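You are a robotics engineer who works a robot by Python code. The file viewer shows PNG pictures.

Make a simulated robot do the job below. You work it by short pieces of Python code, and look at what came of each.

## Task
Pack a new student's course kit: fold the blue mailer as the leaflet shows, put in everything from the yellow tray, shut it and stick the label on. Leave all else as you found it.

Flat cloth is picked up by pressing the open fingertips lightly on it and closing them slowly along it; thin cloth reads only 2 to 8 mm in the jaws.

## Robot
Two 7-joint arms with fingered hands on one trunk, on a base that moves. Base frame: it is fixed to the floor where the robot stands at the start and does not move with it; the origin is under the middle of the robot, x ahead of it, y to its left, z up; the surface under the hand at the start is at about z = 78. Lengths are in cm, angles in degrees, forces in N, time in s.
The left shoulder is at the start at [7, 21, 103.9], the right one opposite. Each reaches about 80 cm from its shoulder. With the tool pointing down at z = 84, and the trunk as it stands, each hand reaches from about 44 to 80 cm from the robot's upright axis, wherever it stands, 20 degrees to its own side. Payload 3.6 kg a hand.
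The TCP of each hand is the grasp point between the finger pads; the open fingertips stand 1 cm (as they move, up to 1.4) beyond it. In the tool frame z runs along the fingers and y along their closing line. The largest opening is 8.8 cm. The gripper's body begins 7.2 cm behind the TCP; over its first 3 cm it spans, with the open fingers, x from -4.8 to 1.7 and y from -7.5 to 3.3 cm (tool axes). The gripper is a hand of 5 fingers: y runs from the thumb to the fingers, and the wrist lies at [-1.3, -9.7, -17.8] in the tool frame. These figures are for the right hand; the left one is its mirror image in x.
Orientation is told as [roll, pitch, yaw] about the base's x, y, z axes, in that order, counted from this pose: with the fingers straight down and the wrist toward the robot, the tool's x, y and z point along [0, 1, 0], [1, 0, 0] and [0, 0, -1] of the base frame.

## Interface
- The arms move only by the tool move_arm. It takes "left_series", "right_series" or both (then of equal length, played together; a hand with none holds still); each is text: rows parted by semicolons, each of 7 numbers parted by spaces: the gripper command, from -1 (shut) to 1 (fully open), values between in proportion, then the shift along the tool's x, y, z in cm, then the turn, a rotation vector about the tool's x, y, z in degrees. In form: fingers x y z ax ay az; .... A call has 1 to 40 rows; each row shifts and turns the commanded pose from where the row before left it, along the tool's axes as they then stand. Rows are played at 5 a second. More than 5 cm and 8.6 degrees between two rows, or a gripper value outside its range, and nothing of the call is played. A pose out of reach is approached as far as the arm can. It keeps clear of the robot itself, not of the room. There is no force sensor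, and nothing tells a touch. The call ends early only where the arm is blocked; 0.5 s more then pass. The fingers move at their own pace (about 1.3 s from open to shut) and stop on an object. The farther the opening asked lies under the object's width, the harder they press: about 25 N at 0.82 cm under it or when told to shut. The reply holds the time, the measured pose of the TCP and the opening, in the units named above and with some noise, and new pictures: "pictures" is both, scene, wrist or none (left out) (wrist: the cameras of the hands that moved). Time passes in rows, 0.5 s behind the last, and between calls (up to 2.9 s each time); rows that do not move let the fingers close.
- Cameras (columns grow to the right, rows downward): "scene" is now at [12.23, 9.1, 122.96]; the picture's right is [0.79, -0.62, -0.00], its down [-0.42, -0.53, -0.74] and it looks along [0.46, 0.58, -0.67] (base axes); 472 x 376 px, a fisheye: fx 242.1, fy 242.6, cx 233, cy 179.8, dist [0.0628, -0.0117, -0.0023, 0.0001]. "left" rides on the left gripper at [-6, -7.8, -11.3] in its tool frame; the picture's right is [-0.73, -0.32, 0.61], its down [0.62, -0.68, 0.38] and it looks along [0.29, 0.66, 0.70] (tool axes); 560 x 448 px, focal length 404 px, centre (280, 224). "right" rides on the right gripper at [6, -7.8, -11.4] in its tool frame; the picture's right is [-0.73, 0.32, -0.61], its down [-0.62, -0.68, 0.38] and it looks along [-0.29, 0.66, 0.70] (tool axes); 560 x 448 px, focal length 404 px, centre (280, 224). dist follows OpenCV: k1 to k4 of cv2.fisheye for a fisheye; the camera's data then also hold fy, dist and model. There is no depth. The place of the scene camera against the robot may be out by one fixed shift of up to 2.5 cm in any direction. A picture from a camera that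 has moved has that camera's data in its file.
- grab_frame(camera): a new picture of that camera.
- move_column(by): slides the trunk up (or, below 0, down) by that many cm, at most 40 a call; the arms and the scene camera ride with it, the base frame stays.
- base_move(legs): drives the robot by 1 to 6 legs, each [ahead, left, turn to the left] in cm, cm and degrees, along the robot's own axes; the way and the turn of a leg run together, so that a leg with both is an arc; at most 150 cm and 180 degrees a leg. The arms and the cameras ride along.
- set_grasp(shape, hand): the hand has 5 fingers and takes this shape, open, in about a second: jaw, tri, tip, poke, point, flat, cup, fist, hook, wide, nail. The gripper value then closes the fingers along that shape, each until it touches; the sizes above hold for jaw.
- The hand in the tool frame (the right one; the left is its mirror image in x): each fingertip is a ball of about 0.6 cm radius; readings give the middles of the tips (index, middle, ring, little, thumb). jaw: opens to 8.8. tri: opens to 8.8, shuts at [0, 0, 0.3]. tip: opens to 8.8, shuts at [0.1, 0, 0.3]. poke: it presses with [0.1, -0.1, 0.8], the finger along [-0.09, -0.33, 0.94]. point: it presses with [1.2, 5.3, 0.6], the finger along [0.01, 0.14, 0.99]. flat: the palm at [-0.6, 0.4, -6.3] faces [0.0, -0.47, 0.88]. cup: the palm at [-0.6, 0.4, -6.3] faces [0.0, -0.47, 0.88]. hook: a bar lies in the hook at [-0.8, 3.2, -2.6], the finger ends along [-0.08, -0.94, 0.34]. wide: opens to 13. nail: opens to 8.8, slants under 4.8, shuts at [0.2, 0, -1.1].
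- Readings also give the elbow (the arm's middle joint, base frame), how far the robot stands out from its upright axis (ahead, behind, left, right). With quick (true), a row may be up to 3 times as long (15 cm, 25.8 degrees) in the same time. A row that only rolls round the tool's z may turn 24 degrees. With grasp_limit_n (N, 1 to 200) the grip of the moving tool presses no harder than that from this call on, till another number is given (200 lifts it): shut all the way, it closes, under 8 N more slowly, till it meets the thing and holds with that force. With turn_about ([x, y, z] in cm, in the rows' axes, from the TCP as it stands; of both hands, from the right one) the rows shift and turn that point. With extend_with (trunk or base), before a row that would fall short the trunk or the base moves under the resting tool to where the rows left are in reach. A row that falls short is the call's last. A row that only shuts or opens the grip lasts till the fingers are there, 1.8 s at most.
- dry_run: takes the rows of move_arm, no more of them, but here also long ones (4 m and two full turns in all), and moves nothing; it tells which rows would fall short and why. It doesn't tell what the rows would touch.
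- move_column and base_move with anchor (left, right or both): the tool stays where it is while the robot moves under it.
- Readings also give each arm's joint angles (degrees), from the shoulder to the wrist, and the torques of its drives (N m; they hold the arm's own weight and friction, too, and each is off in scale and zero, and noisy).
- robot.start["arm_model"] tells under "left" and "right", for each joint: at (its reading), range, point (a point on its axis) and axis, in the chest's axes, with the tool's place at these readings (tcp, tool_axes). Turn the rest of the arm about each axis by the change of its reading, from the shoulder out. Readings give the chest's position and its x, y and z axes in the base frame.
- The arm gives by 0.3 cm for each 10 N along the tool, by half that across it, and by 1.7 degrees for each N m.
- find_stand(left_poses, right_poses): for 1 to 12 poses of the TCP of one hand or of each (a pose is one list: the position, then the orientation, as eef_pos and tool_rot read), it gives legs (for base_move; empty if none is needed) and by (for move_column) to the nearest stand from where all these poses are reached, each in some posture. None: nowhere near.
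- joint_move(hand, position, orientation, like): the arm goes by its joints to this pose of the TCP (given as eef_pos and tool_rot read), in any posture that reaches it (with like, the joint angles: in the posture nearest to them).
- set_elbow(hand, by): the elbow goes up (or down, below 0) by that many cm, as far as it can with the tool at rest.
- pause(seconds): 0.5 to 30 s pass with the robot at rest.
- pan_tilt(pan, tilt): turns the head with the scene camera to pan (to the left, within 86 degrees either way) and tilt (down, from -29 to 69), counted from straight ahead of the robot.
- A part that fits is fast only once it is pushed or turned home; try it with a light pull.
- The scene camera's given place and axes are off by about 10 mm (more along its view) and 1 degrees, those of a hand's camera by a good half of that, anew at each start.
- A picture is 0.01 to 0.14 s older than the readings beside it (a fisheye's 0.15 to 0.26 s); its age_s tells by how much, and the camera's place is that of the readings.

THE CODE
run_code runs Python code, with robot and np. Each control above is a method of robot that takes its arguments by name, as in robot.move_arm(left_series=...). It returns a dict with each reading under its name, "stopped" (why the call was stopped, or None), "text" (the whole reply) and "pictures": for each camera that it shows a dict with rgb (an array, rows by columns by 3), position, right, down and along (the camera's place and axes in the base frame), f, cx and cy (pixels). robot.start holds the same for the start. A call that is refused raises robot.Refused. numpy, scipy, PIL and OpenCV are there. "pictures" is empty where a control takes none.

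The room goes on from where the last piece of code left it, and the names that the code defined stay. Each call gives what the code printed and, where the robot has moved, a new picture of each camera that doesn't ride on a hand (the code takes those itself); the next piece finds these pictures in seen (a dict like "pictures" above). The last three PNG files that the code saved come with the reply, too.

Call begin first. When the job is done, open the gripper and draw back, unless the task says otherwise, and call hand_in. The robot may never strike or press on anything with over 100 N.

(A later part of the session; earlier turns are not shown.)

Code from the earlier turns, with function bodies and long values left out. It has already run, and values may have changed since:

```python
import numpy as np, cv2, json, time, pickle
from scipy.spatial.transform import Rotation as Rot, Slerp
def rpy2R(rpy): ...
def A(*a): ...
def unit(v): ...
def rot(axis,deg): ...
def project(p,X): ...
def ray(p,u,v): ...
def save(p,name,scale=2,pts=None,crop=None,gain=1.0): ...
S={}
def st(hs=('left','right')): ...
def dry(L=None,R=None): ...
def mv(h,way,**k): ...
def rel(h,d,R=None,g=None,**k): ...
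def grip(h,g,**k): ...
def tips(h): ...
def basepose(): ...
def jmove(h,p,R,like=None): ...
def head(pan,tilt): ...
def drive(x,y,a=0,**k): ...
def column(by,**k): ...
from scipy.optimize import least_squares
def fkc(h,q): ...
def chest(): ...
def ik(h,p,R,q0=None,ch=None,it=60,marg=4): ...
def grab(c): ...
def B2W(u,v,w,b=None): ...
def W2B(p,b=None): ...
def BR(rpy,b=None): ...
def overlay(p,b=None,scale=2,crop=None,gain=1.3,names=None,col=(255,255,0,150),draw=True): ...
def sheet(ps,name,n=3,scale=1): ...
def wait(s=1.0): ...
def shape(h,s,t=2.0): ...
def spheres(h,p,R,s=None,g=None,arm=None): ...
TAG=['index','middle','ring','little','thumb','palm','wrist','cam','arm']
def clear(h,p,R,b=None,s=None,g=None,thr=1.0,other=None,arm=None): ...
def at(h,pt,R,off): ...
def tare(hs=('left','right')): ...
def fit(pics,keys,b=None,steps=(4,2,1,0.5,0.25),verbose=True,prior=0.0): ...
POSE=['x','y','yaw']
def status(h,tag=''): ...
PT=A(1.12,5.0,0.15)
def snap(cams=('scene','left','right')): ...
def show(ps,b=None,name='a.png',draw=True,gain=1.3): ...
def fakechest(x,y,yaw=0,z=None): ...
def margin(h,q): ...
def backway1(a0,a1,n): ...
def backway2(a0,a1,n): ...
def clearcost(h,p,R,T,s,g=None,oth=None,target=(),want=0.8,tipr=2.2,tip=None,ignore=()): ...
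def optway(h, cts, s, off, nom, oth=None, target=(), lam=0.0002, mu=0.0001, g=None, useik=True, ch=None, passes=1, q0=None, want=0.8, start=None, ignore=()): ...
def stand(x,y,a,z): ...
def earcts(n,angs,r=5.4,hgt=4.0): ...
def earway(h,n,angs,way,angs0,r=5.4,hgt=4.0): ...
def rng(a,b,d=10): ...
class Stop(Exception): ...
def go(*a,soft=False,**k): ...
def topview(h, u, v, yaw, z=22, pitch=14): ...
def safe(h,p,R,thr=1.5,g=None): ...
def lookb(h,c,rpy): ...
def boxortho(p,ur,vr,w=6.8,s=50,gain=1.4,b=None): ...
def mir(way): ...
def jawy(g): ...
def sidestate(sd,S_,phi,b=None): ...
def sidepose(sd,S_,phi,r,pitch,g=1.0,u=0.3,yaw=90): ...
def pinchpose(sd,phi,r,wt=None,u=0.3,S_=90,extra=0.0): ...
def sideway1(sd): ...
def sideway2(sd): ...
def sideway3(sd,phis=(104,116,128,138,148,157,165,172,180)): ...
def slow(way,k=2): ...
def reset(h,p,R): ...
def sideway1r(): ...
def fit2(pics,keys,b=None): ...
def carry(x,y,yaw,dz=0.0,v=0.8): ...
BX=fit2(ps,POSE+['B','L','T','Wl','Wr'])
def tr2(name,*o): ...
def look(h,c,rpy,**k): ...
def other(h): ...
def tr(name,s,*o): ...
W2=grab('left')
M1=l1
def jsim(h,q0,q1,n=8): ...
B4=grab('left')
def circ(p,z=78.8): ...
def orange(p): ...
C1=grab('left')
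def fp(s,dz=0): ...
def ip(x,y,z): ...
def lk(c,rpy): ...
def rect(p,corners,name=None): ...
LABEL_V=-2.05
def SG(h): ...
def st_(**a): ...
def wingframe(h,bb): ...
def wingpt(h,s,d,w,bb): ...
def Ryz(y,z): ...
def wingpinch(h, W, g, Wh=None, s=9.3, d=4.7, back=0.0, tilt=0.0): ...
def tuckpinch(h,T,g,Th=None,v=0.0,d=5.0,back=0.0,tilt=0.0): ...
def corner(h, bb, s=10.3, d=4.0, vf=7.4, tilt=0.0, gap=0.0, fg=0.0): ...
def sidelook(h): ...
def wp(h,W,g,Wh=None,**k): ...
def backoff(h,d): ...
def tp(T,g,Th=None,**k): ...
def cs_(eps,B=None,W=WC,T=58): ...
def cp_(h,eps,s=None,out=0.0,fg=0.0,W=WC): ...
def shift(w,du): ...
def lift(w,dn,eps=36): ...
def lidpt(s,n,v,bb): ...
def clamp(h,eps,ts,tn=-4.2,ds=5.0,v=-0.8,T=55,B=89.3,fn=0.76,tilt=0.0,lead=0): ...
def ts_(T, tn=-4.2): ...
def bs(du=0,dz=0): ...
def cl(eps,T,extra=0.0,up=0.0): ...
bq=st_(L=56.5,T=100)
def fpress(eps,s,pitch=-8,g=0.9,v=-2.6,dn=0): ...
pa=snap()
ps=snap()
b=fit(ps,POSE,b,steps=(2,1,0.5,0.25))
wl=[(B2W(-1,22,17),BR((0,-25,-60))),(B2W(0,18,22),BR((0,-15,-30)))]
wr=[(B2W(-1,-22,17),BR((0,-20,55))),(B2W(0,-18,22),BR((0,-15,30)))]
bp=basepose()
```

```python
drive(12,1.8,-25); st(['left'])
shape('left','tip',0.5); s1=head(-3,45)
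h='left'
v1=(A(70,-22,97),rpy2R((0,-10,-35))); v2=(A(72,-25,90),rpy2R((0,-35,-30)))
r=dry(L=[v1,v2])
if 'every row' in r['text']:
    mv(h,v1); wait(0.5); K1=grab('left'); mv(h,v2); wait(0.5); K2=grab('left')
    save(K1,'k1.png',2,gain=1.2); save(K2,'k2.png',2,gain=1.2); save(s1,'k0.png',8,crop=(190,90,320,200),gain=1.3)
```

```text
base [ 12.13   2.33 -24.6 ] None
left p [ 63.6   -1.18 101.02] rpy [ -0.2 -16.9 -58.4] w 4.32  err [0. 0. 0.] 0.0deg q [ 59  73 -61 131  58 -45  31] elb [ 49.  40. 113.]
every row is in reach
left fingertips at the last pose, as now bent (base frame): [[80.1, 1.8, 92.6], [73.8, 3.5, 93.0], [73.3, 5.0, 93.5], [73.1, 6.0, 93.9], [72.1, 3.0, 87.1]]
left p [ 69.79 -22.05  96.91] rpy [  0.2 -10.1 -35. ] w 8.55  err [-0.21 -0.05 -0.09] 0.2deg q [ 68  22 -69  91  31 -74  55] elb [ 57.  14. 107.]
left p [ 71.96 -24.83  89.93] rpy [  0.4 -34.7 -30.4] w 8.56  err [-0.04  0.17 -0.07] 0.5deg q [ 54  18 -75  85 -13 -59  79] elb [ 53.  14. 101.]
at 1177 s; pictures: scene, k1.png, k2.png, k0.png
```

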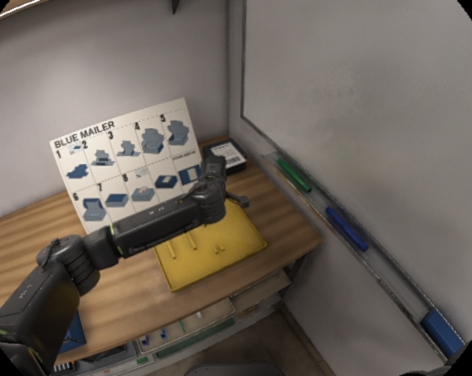

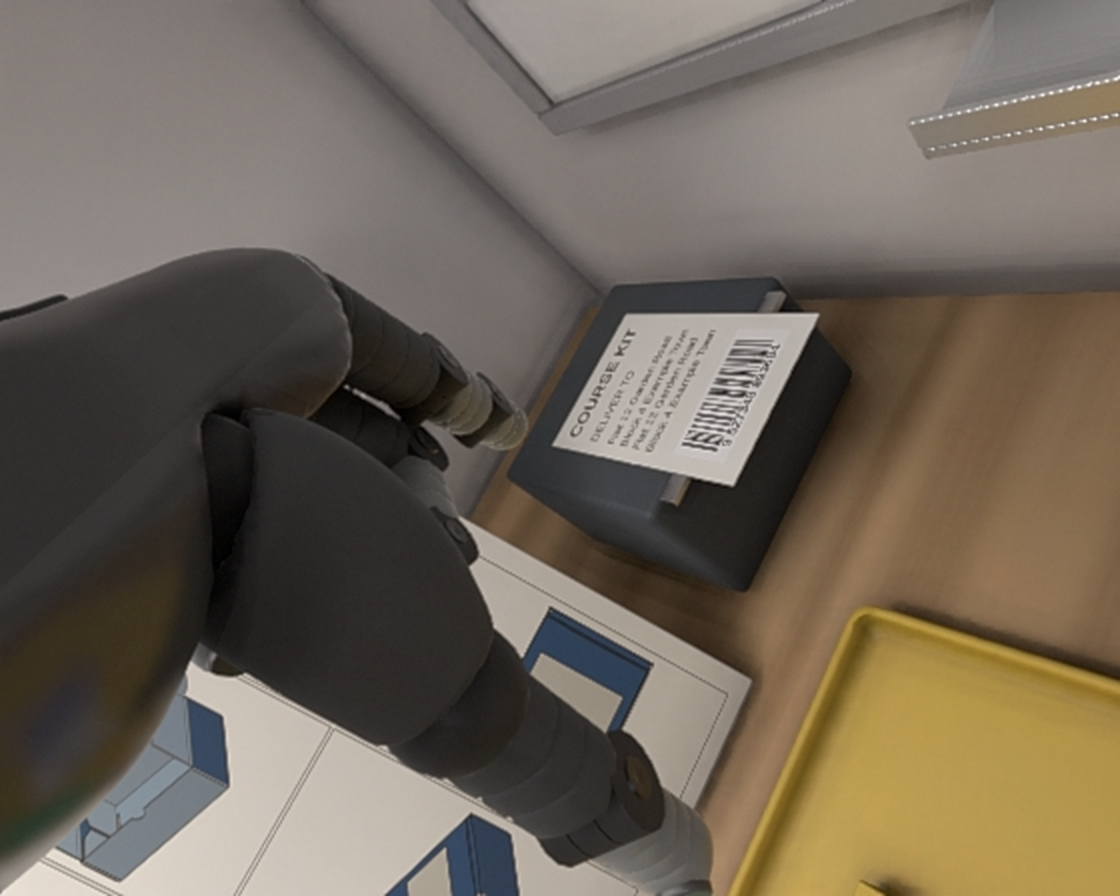

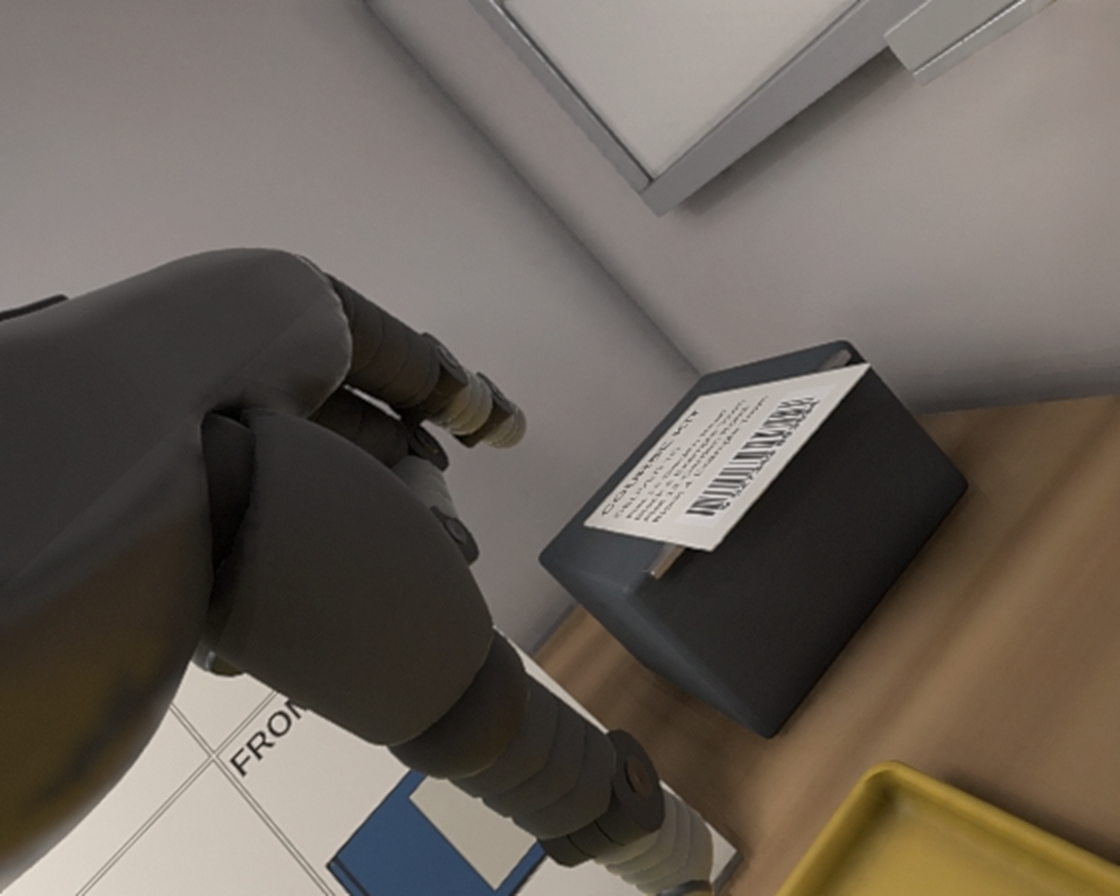

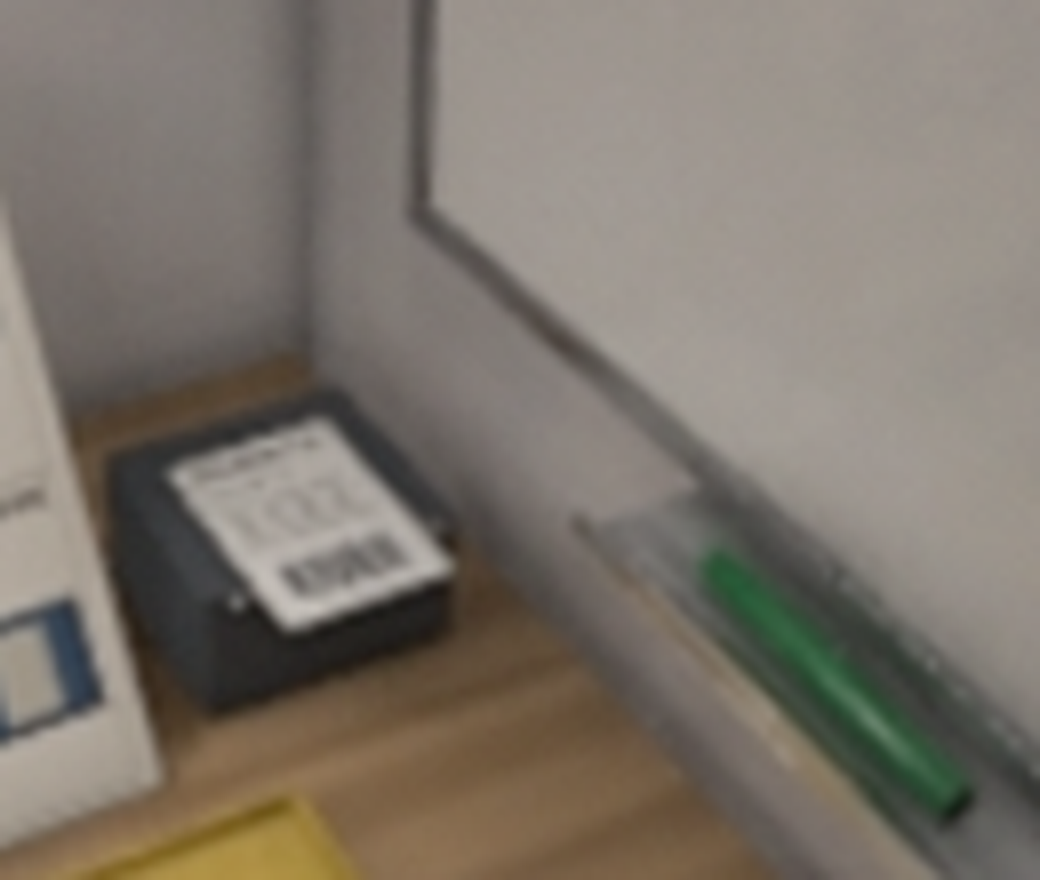

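```python
tr('label FL',2,(K1,732,486),(K2,713,550),(M1,783,162))
tr('label FL2',2,(K1,732,486),(K2,713,550))
tr('label FR',2,(K1,819,314),(K2,869,365))
tr('label FR3',2,(K1,819,314),(K2,869,365),(C1,468,58),(B4,152,129))
tr('label BL',2,(K1,553,444),(K2,584,524))
tr('label BR',2,(K1,627,315),(K2,701,396))
tr('bar L',2,(K1,676,503),(K2,657,577),(M1,720,124))
tr('disp FL bottom',2,(K1,744,590),(K2,770,738),(M1,776,297))
tr('disp FR bottom',2,(K1,851,375),(K2,968,486))
tr('disp BL top',2,(K1,510,478),(K2,540,558))
tr('ledge end',2,(K1,910,124),(K2,886,38)); tr('ledge end low',2,(K1,927,158),(K2,921,82))
tr('leaflet corner',2,(K1,751,681),(M1,675,393),(W2,695,259))
```

```text
label FL [ 77.82 -28.98  85.43] [array([ 1. , -0.7]), array([0.1, 1.4]), array([-1.2, -2. ])]
label FL2 [ 77.83 -28.96  85.48] [array([ 0.4, -0.8]), array([-0.7,  1. ])]
label FR [ 77.71 -36.36  85.62] [array([-0.2,  0.2]), array([ 0.3, -0.3])]
label FR3 [ 78.01 -36.49  85.44] [array([-1.6,  0.3]), array([0.2, 1. ]), array([ 1.1, -1.3]), array([-0.2,  0.1])]
label BL [ 89.19 -29.01  85.54] [array([ 0.1, -0.2]), array([-0.1,  0.2])]
label BR [ 89.03 -36.48  85.6 ] [array([ 0.2, -0.5]), array([-0.4,  0.5])]
bar L [ 80.24 -27.84  85.18] [array([ 0.7, -0. ]), array([0.3, 0.8]), array([-0.8, -1.9])]
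disp FL bottom [ 81.23 -27.01  78.18] [array([0.8, 0. ]), array([0.6, 0.6]), array([-1. , -1.8])]
disp FR bottom [ 80.99 -38.28  78.41] [array([ 0.4, -0.5]), array([-0.6,  0.6])]
disp BL top [ 91.28 -26.92  85.36] [array([ 0.3, -0.8]), array([-0.5,  0.8])]
ledge end [ 71.12 -37.21  92.78] [array([-0.7,  0.6]), array([ 0.8, -1. ])]
ledge end low [ 71.06 -37.11  91.64] [array([-0.1, -0. ]), array([ 0., -0.])]
leaflet corner [ 79.07 -23.52  77.96] [array([0.5, 0.5]), array([-0., -1.]), array([0.1, 0. ])]
at 1177 s; pictures: none, as the robot has not moved
```

```python
def Rsup(yaw,tilt=0):
    z=A(np.cos(np.radians(yaw)),np.sin(np.radians(yaw)),0); R=Ryz(A(0,0,-1),z)
    return rot([0,1,0],tilt)@R
PL=A(78.9,-32.7,85.5)
rng=np.random.default_rng(0)
def iks(h,p,R,ch=None,n=14):
    out=[]
    for i in range(n):
        q0=A(rng.uniform(0,90),rng.uniform(0,60),rng.uniform(-110,0),80,rng.uniform(-160,160),rng.uniform(-60,60),rng.uniform(-170,170))
        q,ep,er,pts=ik(h,p,R,q0,ch=ch,it=80)
        if ep<0.1 and er<0.5: out.append((round(margin(h,q)),q.round().astype(int).tolist(),pts[3].round().astype(int).tolist()))
    out.sort(reverse=True); return out
for yaw in (-20,-30):
    for z in (118,110,104):
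        o=iks('left',PL,Rsup(yaw),fakechest(12.1,2.3,-24.6,z)); print(yaw,z,o[:3])
for s_ in [(2,15,0,112),(0,25,0,112),(-4,30,0,110)]:
    o=iks('left',B2W(-4.7,-2,10),rot([0,0,1],3.9)@Rsup(-25,15),fakechest(*s_)); print(s_,o[:3])
```

```text
-20 118 []
-20 110 [(6, [74, -17, -90, 21, 29, -47, -110], [47, -3, 102]), (6, [74, -17, -92, 21, 31, -46, -109], [47, -3, 102]), (5, [78, -18, -111, 21, -132, 44, 75], [47, -4, 103])]
-20 104 [(12, [82, -11, -95, 36, 38, -55, -108], [50, -1, 100]), (12, [82, -11, -97, 36, 39, -55, -107], [50, -1, 100]), (12, [81, -11, -92, 36, 35, -56, -108], [50, -1, 99])]
-30 118 []
-30 110 [(17, [75, -6, -95, 39, 34, -44, -112], [51, 1, 102]), (17, [73, -6, -88, 39, 29, -45, -115], [51, 1, 101]), (17, [70, -6, -79, 39, 22, -47, -119], [50, 1, 100])]
-30 104 [(20, [83, -3, -96, 48, 40, -50, -112], [53, 2, 100]), (20, [83, -3, -96, 48, 40, -50, -112], [53, 2, 100]), (20, [82, -3, -95, 48, 40, -50, -113], [53, 2, 100])]
(2, 15, 0, 112) [(8, [75, 71, -97, 136, 39, -51, -117], [21, 64, 108]), (8, [73, 71, -95, 136, 39, -51, -117], [21, 64, 108]), (8, [73, 71, -95, 136, 39, -51, -117], [21, 64, 108])]
(0, 25, 0, 112) [(13, [84, 48, -106, 131, 35, -60, -98], [29, 67, 109]), (13, [84, 48, -106, 131, 35, -60, -98], [29, 67, 109]), (13, [82, 48, -104, 131, 35, -60, -99], [29, 67, 108])]
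(-4, 30, 0, 110) [(23, [91, 36, -108, 120, 43, -58, -96], [30, 67, 110]), (22, [89, 36, -105, 120, 43, -59, -98], [29, 67, 109]), (20, [85, 37, -101, 120, 42, -61, -101], [29, 67, 107])]
at 1177 s; pictures: none, as the robot has not moved
```

```python
def boxd(sp,lo,hi):
    d=np.maximum(np.array(lo)-sp[:,:3],sp[:,:3]-np.array(hi)); return (np.linalg.norm(np.maximum(d,0),axis=1)+np.minimum(d.max(1),0)-sp[:,3])
ROOM={'table':([44,-42,0],[102,62.5,78]),'tray':([51.3,-27.7,78],[75.2,0,79.8]),'disp':([80.2,-38.5,78],[91.5,-26.8,85.4]),'wall':([-100,-60,0],[120,-44,200]),'ledge':([-20,-44,91.4],[71.3,-37.1,95]),'leaflet':([78.5,-23.7,78],[95,19.5,108])}
def room(h,p,R,s=None,g=None,arm=None,thr=2.5):
    sp=spheres(h,p,R,s,g,arm); o={}
    for n,(lo,hi) in ROOM.items():
        d=boxd(sp,lo,hi); k=np.argmin(d)
        if d[k]<thr: o[n]='%s %.1f'%(TAG[int(sp[k,4])],d[k])
    return o
def jroom(h,q0,q1,n=10,s=None,g=None):
    cp,cR=chest()
    for t in np.linspace(0,1,n+1):
        pp_,RR,pts,_=fkc(h,np.array(q0)*(1-t)+np.array(q1)*t); p=cR@pp_+cp; print(round(t,1),p.round(1),room(h,p,cR@RR,s,g,pts@cR.T+cp,5))
mv(h,[(A(68,-20,97),rpy2R((0,-35,-35))),(A(66,-14,108),rpy2R((-10,-45,-40)))])
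column(105-S['chest position'][2]); st()
shape(h,'tri',0.5)
YL=-26; RL=Rsup(YL)
pt=A(68,-22,94)
q1,ep,er,_=ik(h,pt,RL,A(83,-3,-96,60,40,-50,-112)); print(q1.round(),ep,er)
jroom(h,S['left_joint angles'],q1)
print(room(h,PL,RL,'tri',-0.4,ik(h,PL,RL,q1)[3],4))
```

```text
left p [ 65.77 -14.09 108.05] rpy [-10.2 -45.1 -39.9] w 8.56  err [-0.23 -0.09  0.05] 0.2deg q [ 58  50 -63 128   5 -52  74] elb [ 54.  30. 108.]
chest [10.9, 6.46, 105.09] None
left p [ 65.87 -14.1   94.99] rpy [-10.2 -45.1 -39.9] w 8.56  err [0. 0. 0.] 0.0deg q [ 59  50 -64 128   5 -52  75] elb [54. 30. 95.]
right p [  4.58 -25.26  42.65] rpy [ -8.   29.4 -19.8] w 0.91  err [0. 0. 0.] 0.0deg q [-53  14  -2 100  -1 -40   4] elb [-13. -17.  85.]
[ 110.   16. -115.  104.   47.  -69.  -77.] 1.8674202095786143e-14 1.8673066391395264e-14
0.0 [ 65.5 -14.2  95.1] {}
0.1 [ 65.1 -15.9  93.8] {}
0.2 [ 64.7 -17.4  92.6] {}
0.3 [ 64.5 -18.6  91.8] {}
0.4 [ 64.4 -19.6  91.2] {}
0.5 [ 64.5 -20.4  91. ] {}
0.6 [ 64.8 -21.   91. ] {}
0.7 [ 65.3 -21.5  91.3] {}
0.8 [ 66.  -21.8  91.9] {}
0.9 [ 66.9 -22.   92.8] {}
1.0 [ 68. -22.  94.] {}
{'table': 'middle 3.2', 'tray': 'palm 2.3', 'disp': 'index 0.2'}
at 1184 s; pictures: scene
```

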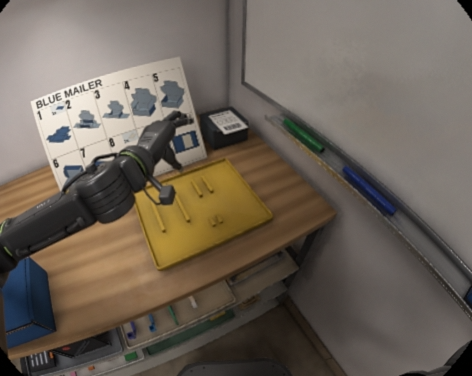

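```python
ROOM['box']=([45,24,78],[61.5,48,85.8])
jmove(h,pt,RL,like=q1)
zL=RL[:,2]
way=[(PL-zL*6+A(0,0,2),RL,-0.35),(PL-zL*3.5,RL)]
for w in way: print(room(h,w[0],w[1],'tri',-0.35,ik(h,w[0],w[1])[3],3))
r=dry(L=way+[(PL,RL)])
if 'every row' in r['text']:
    mv(h,way,v=1.5); wait(1.0); K3=grab('left'); print(S['left_gripper_width'],np.array(S['left_fingertips'])[[0,1,4]],tips(h)[[0,1,4]])
    LC=np.array([[77.82,-28.98,85.48],[77.8,-36.42,85.52],[89.05,-36.48,85.55],[89.19,-29.01,85.54]])
    save(K3,'k3.png',2,gain=1.3,pts=list(LC)+list(tips(h)[[0,1,4]]))
```

```text
<string>:80: UserWarning: Gimbal lock detected. Setting third angle to zero since it is not possible to uniquely determine all angles.
left p [ 67.96 -22.05  93.91] rpy [-75.5  89.8  78.9] w 8.6  err [0. 0. 0.] 0.0deg q [ 109   16 -113  104   48  -70  -78] elb [ 56.  12. 114.]
{}
{'tray': 'palm 2.0'}
every row is in reach
left fingertips at the last pose, as now bent (base frame): [[85.6, -1.7, 80.6], [85.6, -3.1, 80.6], [80.5, -4.0, 86.2], [79.9, -4.9, 86.3], [85.5, -2.3, 90.6]]
left p [ 75.74 -31.22  85.62] rpy [-53.4  89.8 100.3] w 2.75  err [-0.01 -0.05  0.12] 0.4deg q [  93   -1 -116   63   46  -53  -90] elb [ 54.   3. 105.]
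2.75 [[-0.73  2.04  0.31]
 [ 0.71  1.94  0.32]
 [ 0.01 -2.08  0.23]] [[ 76.32 -30.69  83.61]
 [ 75.7  -31.99  83.71]
 [ 75.92 -31.34  87.73]]
at 1191 s; pictures: scene, k3.png
```

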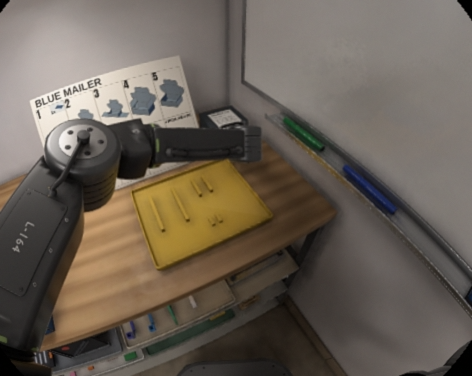

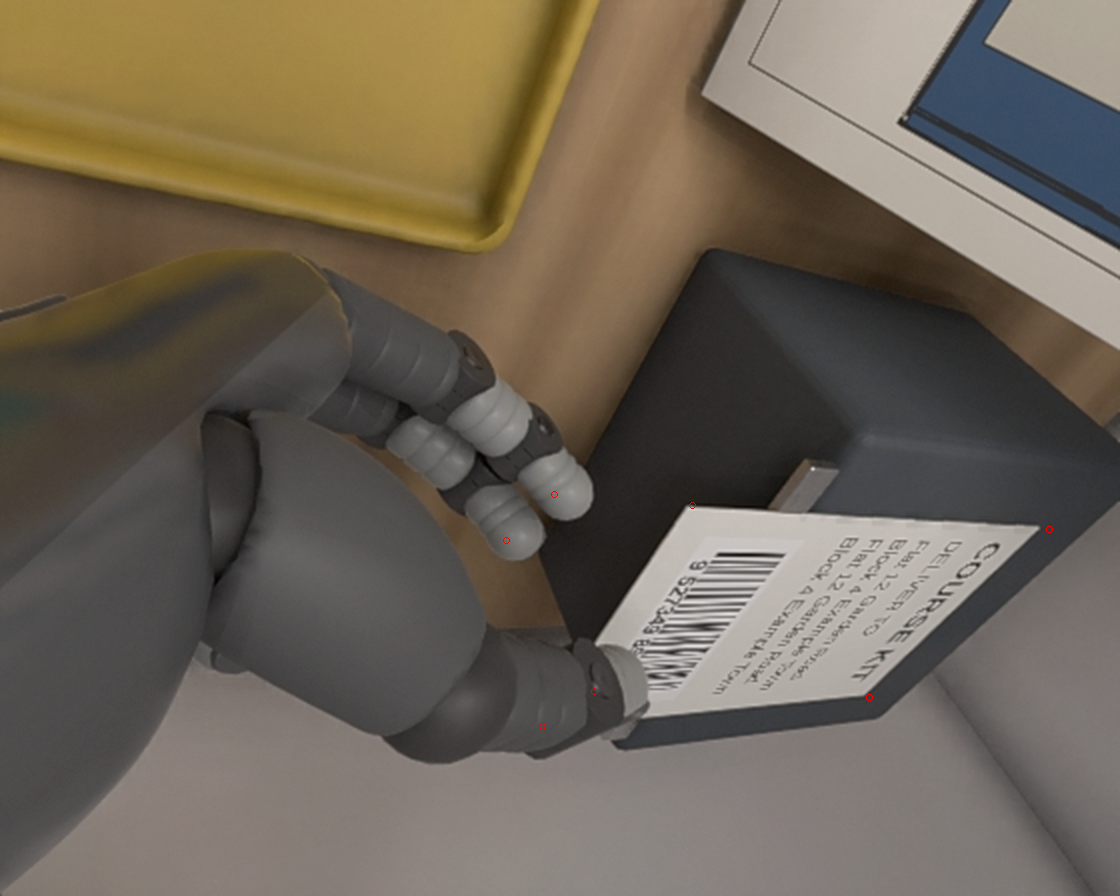

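```python
import warnings; warnings.filterwarnings('ignore')
PL=A(78.72,-32.7,85.25)
mv(h,[(PL-zL*2,RL),(PL,RL)],v=0.5,quiet=True); print(tips(h)[[0,1,4]]); tare([h]); K4=grab('left')
grip(h,-1,grasp_limit_n=12,quiet=True); wait(1.0); status(h); print(S['left_gripper_width'],tips(h)[[0,1,4]]); K5=grab('left')
sheet([overlay(p,None,1.5,draw=False) for p in (K4,K5)],'k4.png',2)
```

```text
[[ 79.33 -32.29  83.34]
 [ 78.7  -33.59  83.44]
 [ 78.94 -32.93  87.46]]
 left p [ 78.78 -32.89  85.62] err [ 0.06 -0.19  0.37] F [-0.2  1.2  2.7] idx [-0.86  0.26  0.32] th [-0.02 -0.48  0.24]
0.0 [[ 79.45 -32.26  85.36]
 [ 78.63 -33.72  85.19]
 [ 79.   -32.97  86.1 ]]
at 1196 s; pictures: scene, k4.png
```

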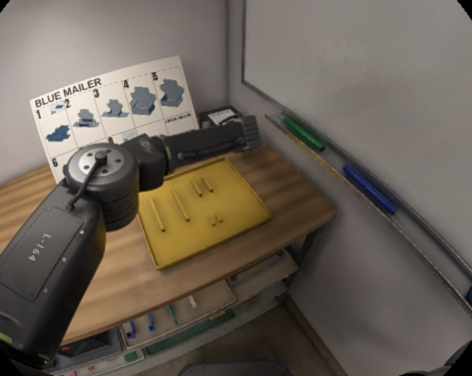

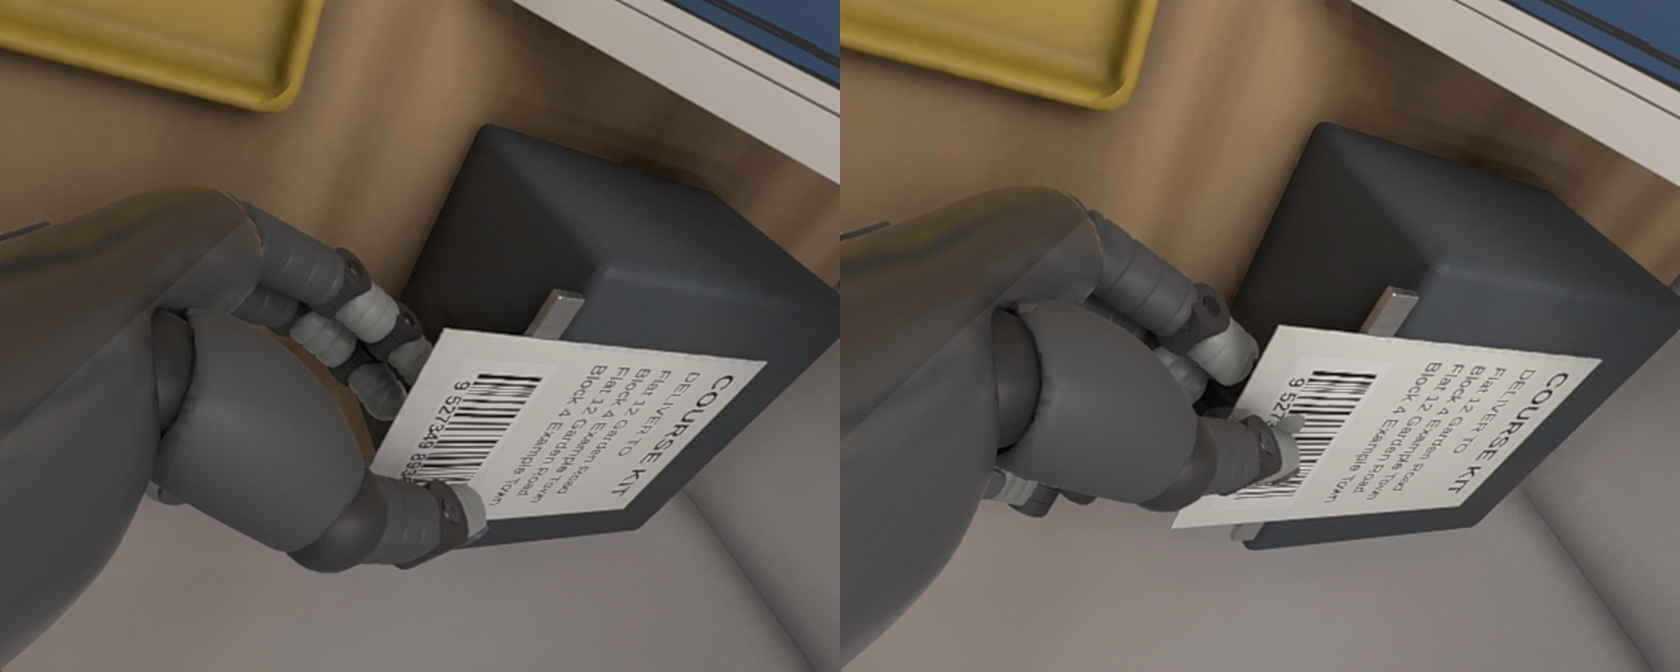

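```python
outs=[]
for d in [(-0.2,0,0.6),(-0.3,0,0.4),(-0.5,0,0.6)]:
    rel(h,d,v=0.2,quiet=True); status(h); outs.append(grab('left'))
sheet([overlay(p,None,1.0,draw=False) for p in outs],'k5.png',3)
```

```text
left p [ 78.48 -32.78  85.93] err [-0.04 -0.08  0.08] F [ 1.2 -0.6 -0.4] idx [-0.7   0.43  0.26] th [ 0.04 -0.33  0.22]
 left p [ 78.28 -32.66  86.24] err [ 0.06  0.04 -0.01] F [ 2.4 -1.9 -1.8] idx [-0.9   0.27  0.28] th [ 0.04 -0.33  0.22]
 left p [ 77.56 -32.8   86.96] err [-0.16 -0.1   0.11] F [ 1.8 -1.1 -0.4] idx [-0.62  0.31  0.27] th [ 0.04 -0.33  0.22]
at 1199 s; pictures: scene, k5.png
```

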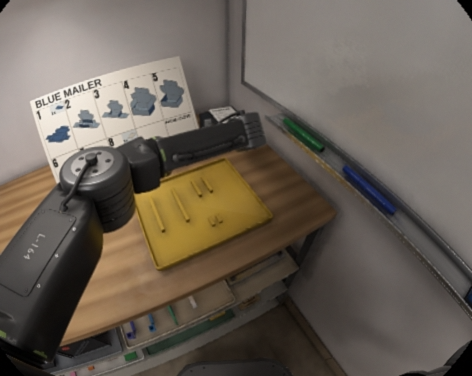

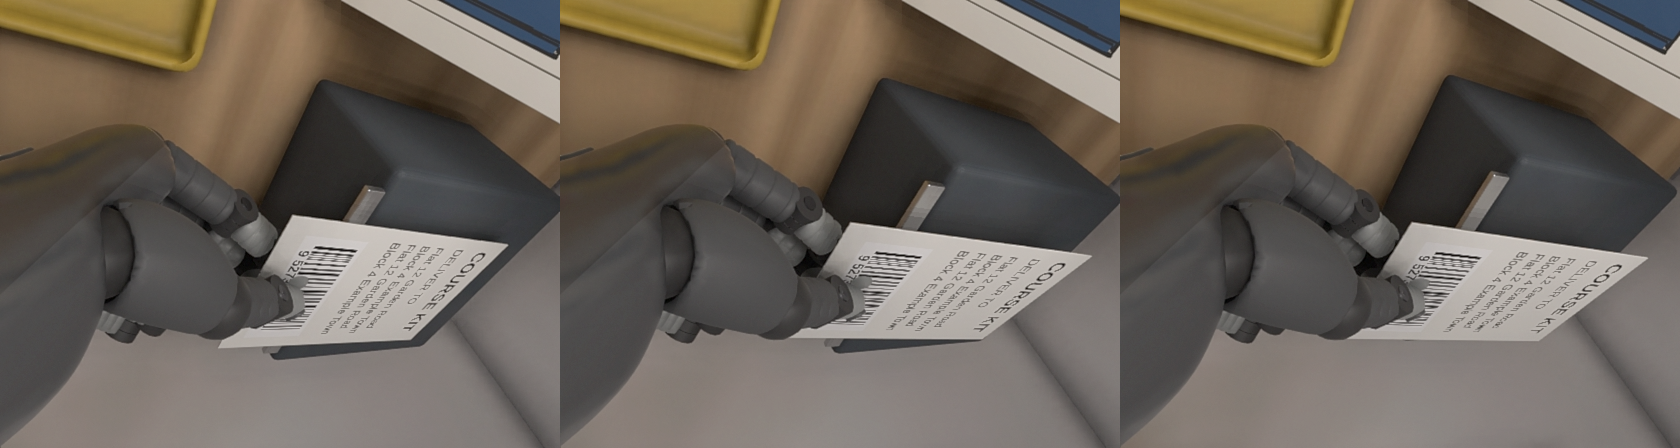

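```python
way=[(A(75,-32,90),RL),(A(69,-29.5,92.5),RL),(A(64,-25,94),RL)]
for w in way: print(room(h,w[0],w[1],'tri',-1,ik(h,w[0],w[1])[3],3))
r=dry(L=way)
if 'every row' in r['text']:
    mv(h,way,v=1.2); wait(0.5); K6=grab('left'); s1=head(8,52)
    save(K6,'k6.png',3,gain=1.0); save(s1,'k7.png',2.5,gain=1.2)
```

```text
{'ledge': 'little 3.0'}
{}
{}
every row is in reach
left fingertips at the last pose, as now bent (base frame): [[69.1, 0.4, 93.8], [69.0, -1.0, 93.5], [63.0, -1.9, 94.5], [62.6, -2.8, 94.6], [68.9, -0.3, 94.5]]
left p [ 64.15 -24.95  94.11] rpy [-67.6  89.9  86.2] w 0.0  err [0.15 0.05 0.11] 0.2deg q [ 104   11 -106  104   46  -78  -79] elb [ 56.   9. 112.]
at 1204 s; pictures: scene, k6.png, k7.png
```

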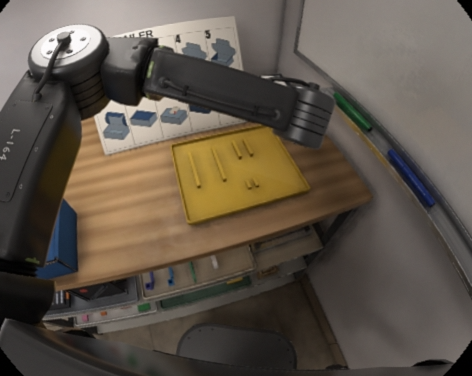

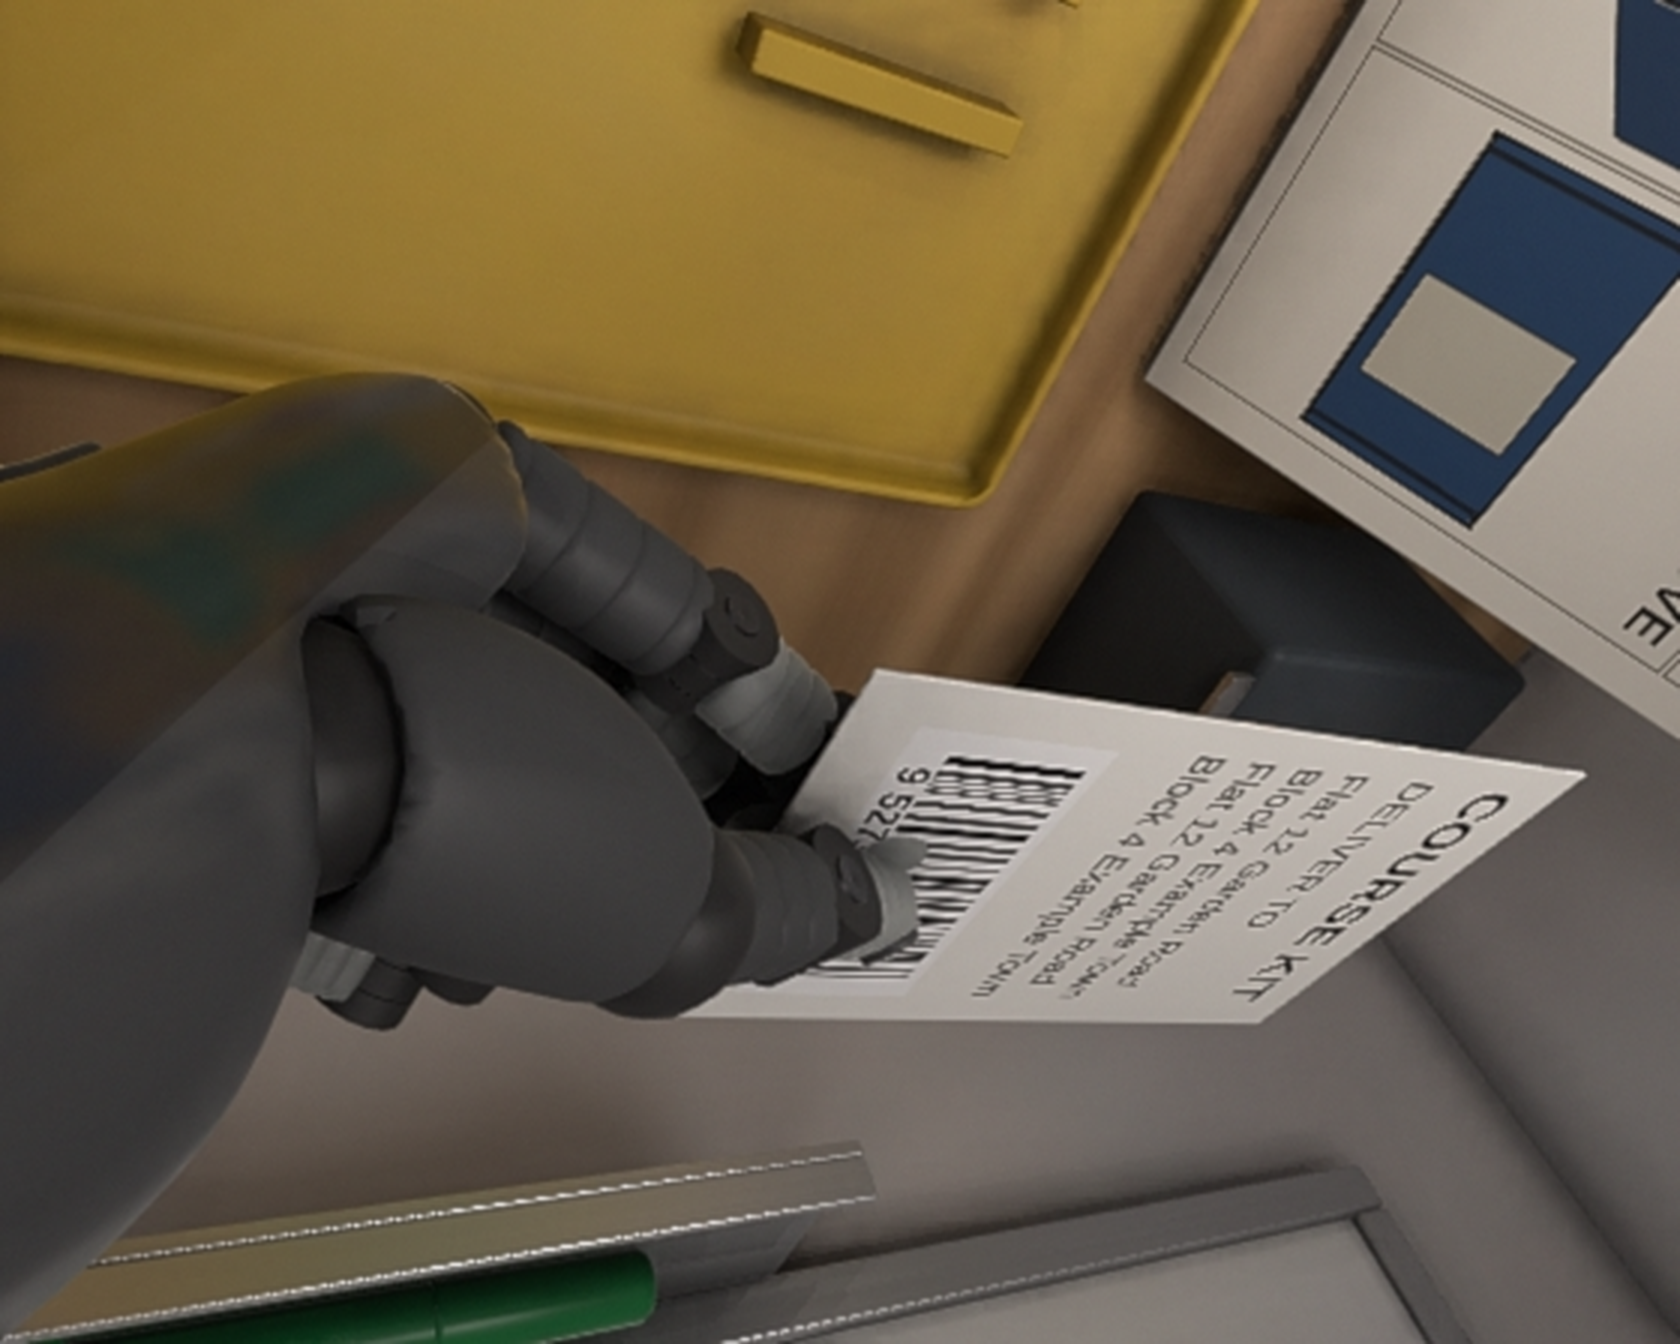

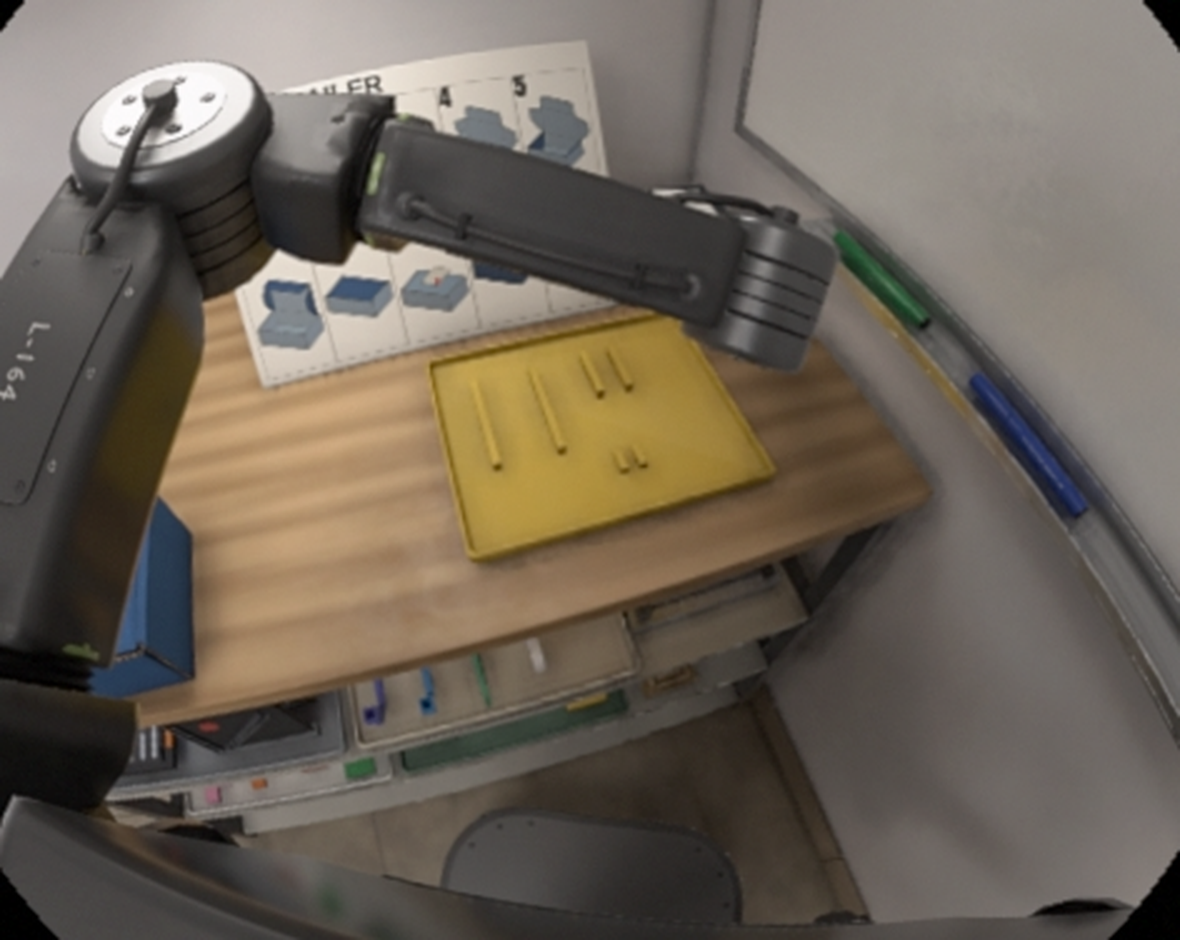

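```python
LL,LW=11.35,7.48
LCN={'FL':A(-LL/2,LW/2,0),'BL':A(LL/2,LW/2,0),'BR':A(LL/2,-LW/2,0),'FR':A(-LL/2,-LW/2,0)}
def labelpose(obs,lines,x0):
    def f(x):
        R=Rot.from_euler('xyz',x[3:],degrees=True).as_matrix(); o=[]
        for p,k,u,v in obs: o+=list(project(p,R@LCN[k]+x[:3])[0]-[u,v])
        for p,a,b,u,v in lines:
            n=unit(np.cross(R@LCN[a]+x[:3]-p['position'],R@LCN[b]+x[:3]-p['position'])); o.append(n@ray(p,u,v)*p['f'])
        return np.array(o)
    s=least_squares(f,x0); print('label',s.x,'res',s.fun.round(1)); return s.x[:3],Rot.from_euler('xyz',s.x[3:],degrees=True).as_matrix()
print('check on dispenser:'); labelpose([(K3,'FL',692/2,506/2),(K3,'BL',1040/2,525/2),(K3,'BR',868/2,697/2)],[(K3,'FL','FR',598/2,638/2),(K3,'FR','BR',660/2,716/2)],A(83.5,-32.7,85.5,0,0,0))
cL,RLab=labelpose([(K6,'FL',877/3,669/3),(K6,'BL',1587/3,773/3),(K6,'BR',1258/3,1023/3)],[(K6,'FL','FR',790/3,808/3),(K6,'FR','BR',690/3,1016/3)],A(69,-25,94.5,0,0,0))
tp_,tR_=K6['tools']['left']; LT=(tR_.T@(cL-tp_),tR_.T@RLab); print(LT)
```

```text
check on dispenser:
label [ 83.46 -32.78  85.44  -0.81   0.47  -0.47] res [-0.8 -0.8  0.4  0.6 -0.6 -0.7  1.2 -0.3]
label [ 68.76 -24.94  94.5    6.43  -4.74   0.4 ] res [ 0.2 -0.  -0.1  0.2  0.2 -0.3 -0.3 -0.2]
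(array([-1.99, -0.37,  4.14]), array([[-0.45, -0.88,  0.13],
       [-0.08, -0.11, -0.99],
       [ 0.89, -0.45, -0.02]]))
at 1204 s; pictures: none, as the robot has not moved
```

```python
drive(-18,26,0); column(112-S['chest position'][2]); st(['left'])
reset('right',A(30,0,102),rpy2R((0,-15,25)))
shape('right','point',0.5)
WL=7.4
def labelway(theta,dz=0.0,du=0.0,dv=0.0,dyaw=0.0):
    Rl=rot([0,0,1],BX['yaw']+dyaw)@rot([0,1,0],theta); far=B2W(LL/2+du,LABEL_V+dv,WL+dz)
    c=far-Rl@A(LL/2,0,0); R=Rl@LT[1].T; return (c-R@LT[0],R)
for th in (12,15,18,21):
    p,R=labelway(th); print(th,W2B(p),clear('left',p,R,None,'tri',-1,1.2),clear('left',p,R,None,'tri',-0.7,1.2))
l1=grab('left'); save(l1,'k8.png',1.5)
```

```text
base [-16.26  25.73  -0.7 ] None
chest [-24.44, 17.84, 112.07] None
left p [ 41.5   21.64 101.23] rpy [-72.4  89.9 105.2] w 0.0  err [0. 0. 0.] 0.0deg q [ 104   12 -106  104   46  -78  -78] elb [ 21.  49. 118.]
(array([ 88.75,  83.35, -78.76, 130.63,  73.84, -50.15,  28.81]), np.float64(3.1225503660520366e-14), np.float64(5.6771611448492044e-14))
right p [ 30.04  -0.03 102.07] rpy [  0.2 -15.1  24.9] w 0.91  err [0. 0. 0.] 0.0deg q [ 76  84 -67 131  73 -50  29] elb [ -4. -26. 112.]
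12 [-4.38 -1.98  9.54] {'F': 'middle -0.3', 'L': 'middle -0.1', 'T': 'middle -0.0'} {'F': 'middle -0.5', 'L': 'middle -0.4', 'T': 'middle -0.3'}
15 [-4.26 -1.98 10.06] {'F': 'middle 0.4', 'L': 'middle 0.6', 'T': 'middle 0.6'} {'F': 'middle 0.1', 'L': 'middle 0.2', 'T': 'middle 0.3'}
18 [-4.1  -1.98 10.58] {'F': 'middle 1.1'} {'F': 'middle 0.8', 'L': 'middle 0.9', 'T': 'middle 0.9'}
21 [-3.92 -1.98 11.08] {} {}
at 1216 s; pictures: scene, k8.png
```

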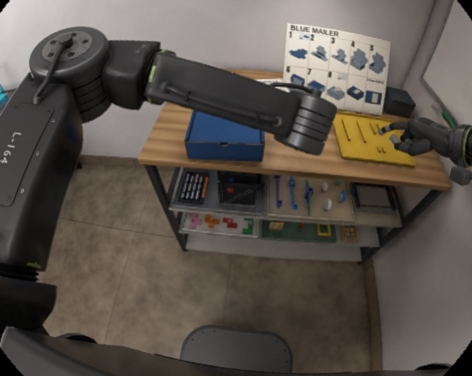

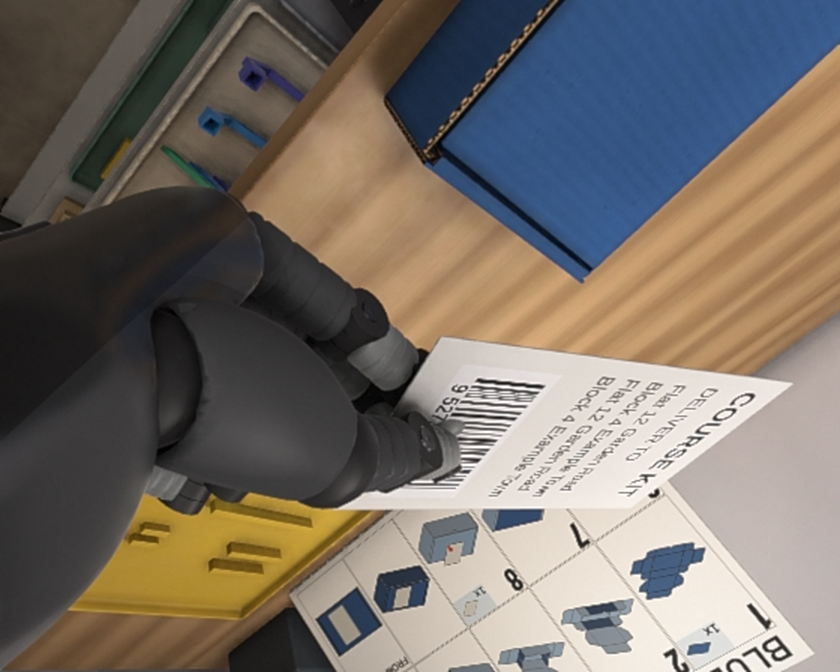

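```python
TH_=17
Rpin=BR((0,-10,70)); 
pin=lambda u,w,dv=0: (at('right',B2W(u,LABEL_V+dv,w),Rpin,PT),Rpin)
for s_ in [(-4,30,0,112),(-1,30,0,112),(-2,27,0,112)]:
    ch=fakechest(*s_); a=ik('left',*labelway(TH_),ch=ch); c_=ik('right',*pin(5,8.2),ch=ch); print(s_,a[0].round(),round(a[1],1),c_[0].round(),round(c_[1],1))
drive(-2,29,0); st()
hv=labelway(TH_,3.0)
way=[(hv[0]+A(0,0,5),hv[1]),hv]
r=dry(L=way+[labelway(TH_)])
if 'every row' in r['text']:
    mv('left',way,v=1.5,w=4); mv('right',(B2W(3,-20,16),BR((0,-20,70)))); head(10,50); wait(0.5)
    ps=snap(); show(ps,None,'k9.png')
```

```text
(-4, 30, 0, 112) [  84.   39. -100.  117.   49.  -52. -103.] 0.0 [ 69.  20. -71.  62.  99. -54. -46.] 0.0
(-1, 30, 0, 112) [  83.   41. -101.  123.   45.  -55.  -98.] 0.0 [ 68.  26. -73.  74.  96. -51. -39.] 0.0
(-2, 27, 0, 112) [  83.   46. -100.  123.   48.  -52. -104.] 0.0 [ 69.  20. -73.  68.  95. -51. -39.] 0.0
base [-2.4  28.96 -0.1 ] None
left p [ 55.85  25.62 101.45] rpy [-105.7   89.9   72.6] w 0.0  err [0. 0. 0.] 0.0deg q [ 104   11 -107  104   45  -79  -78] elb [ 35.  53. 119.]
right p [ 44.52   3.79 102.02] rpy [  0.2 -15.   25.5] w 0.0  err [0. 0. 0.] 0.0deg q [ 76  84 -67 131  73 -50  29] elb [ 11. -22. 112.]
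every row is in reach
left fingertips at the last pose, as now bent (base frame): [[34.1, 49.8, 87.9], [34.0, 48.4, 88.1], [28.8, 47.6, 90.9], [28.4, 46.7, 91.4], [34.3, 49.3, 88.7]]
left p [49.11 33.78 91.53] rpy [  42.    67.6 -160.2] w 0.0  err [-0.07  0.03 -0.08] 0.2deg q [  96   42 -111  123   50  -48  -96] elb [ 30.  68. 115.]
right p [57.69 16.33 94.13] rpy [  0.3 -20.1  73.8] w 0.0  err [ 0.16  0.07 -0.07] 0.3deg q [ 69  42 -64  78 115 -58 -53] elb [ 28. -11. 105.]
at 1225 s; pictures: scene, k9.png
```

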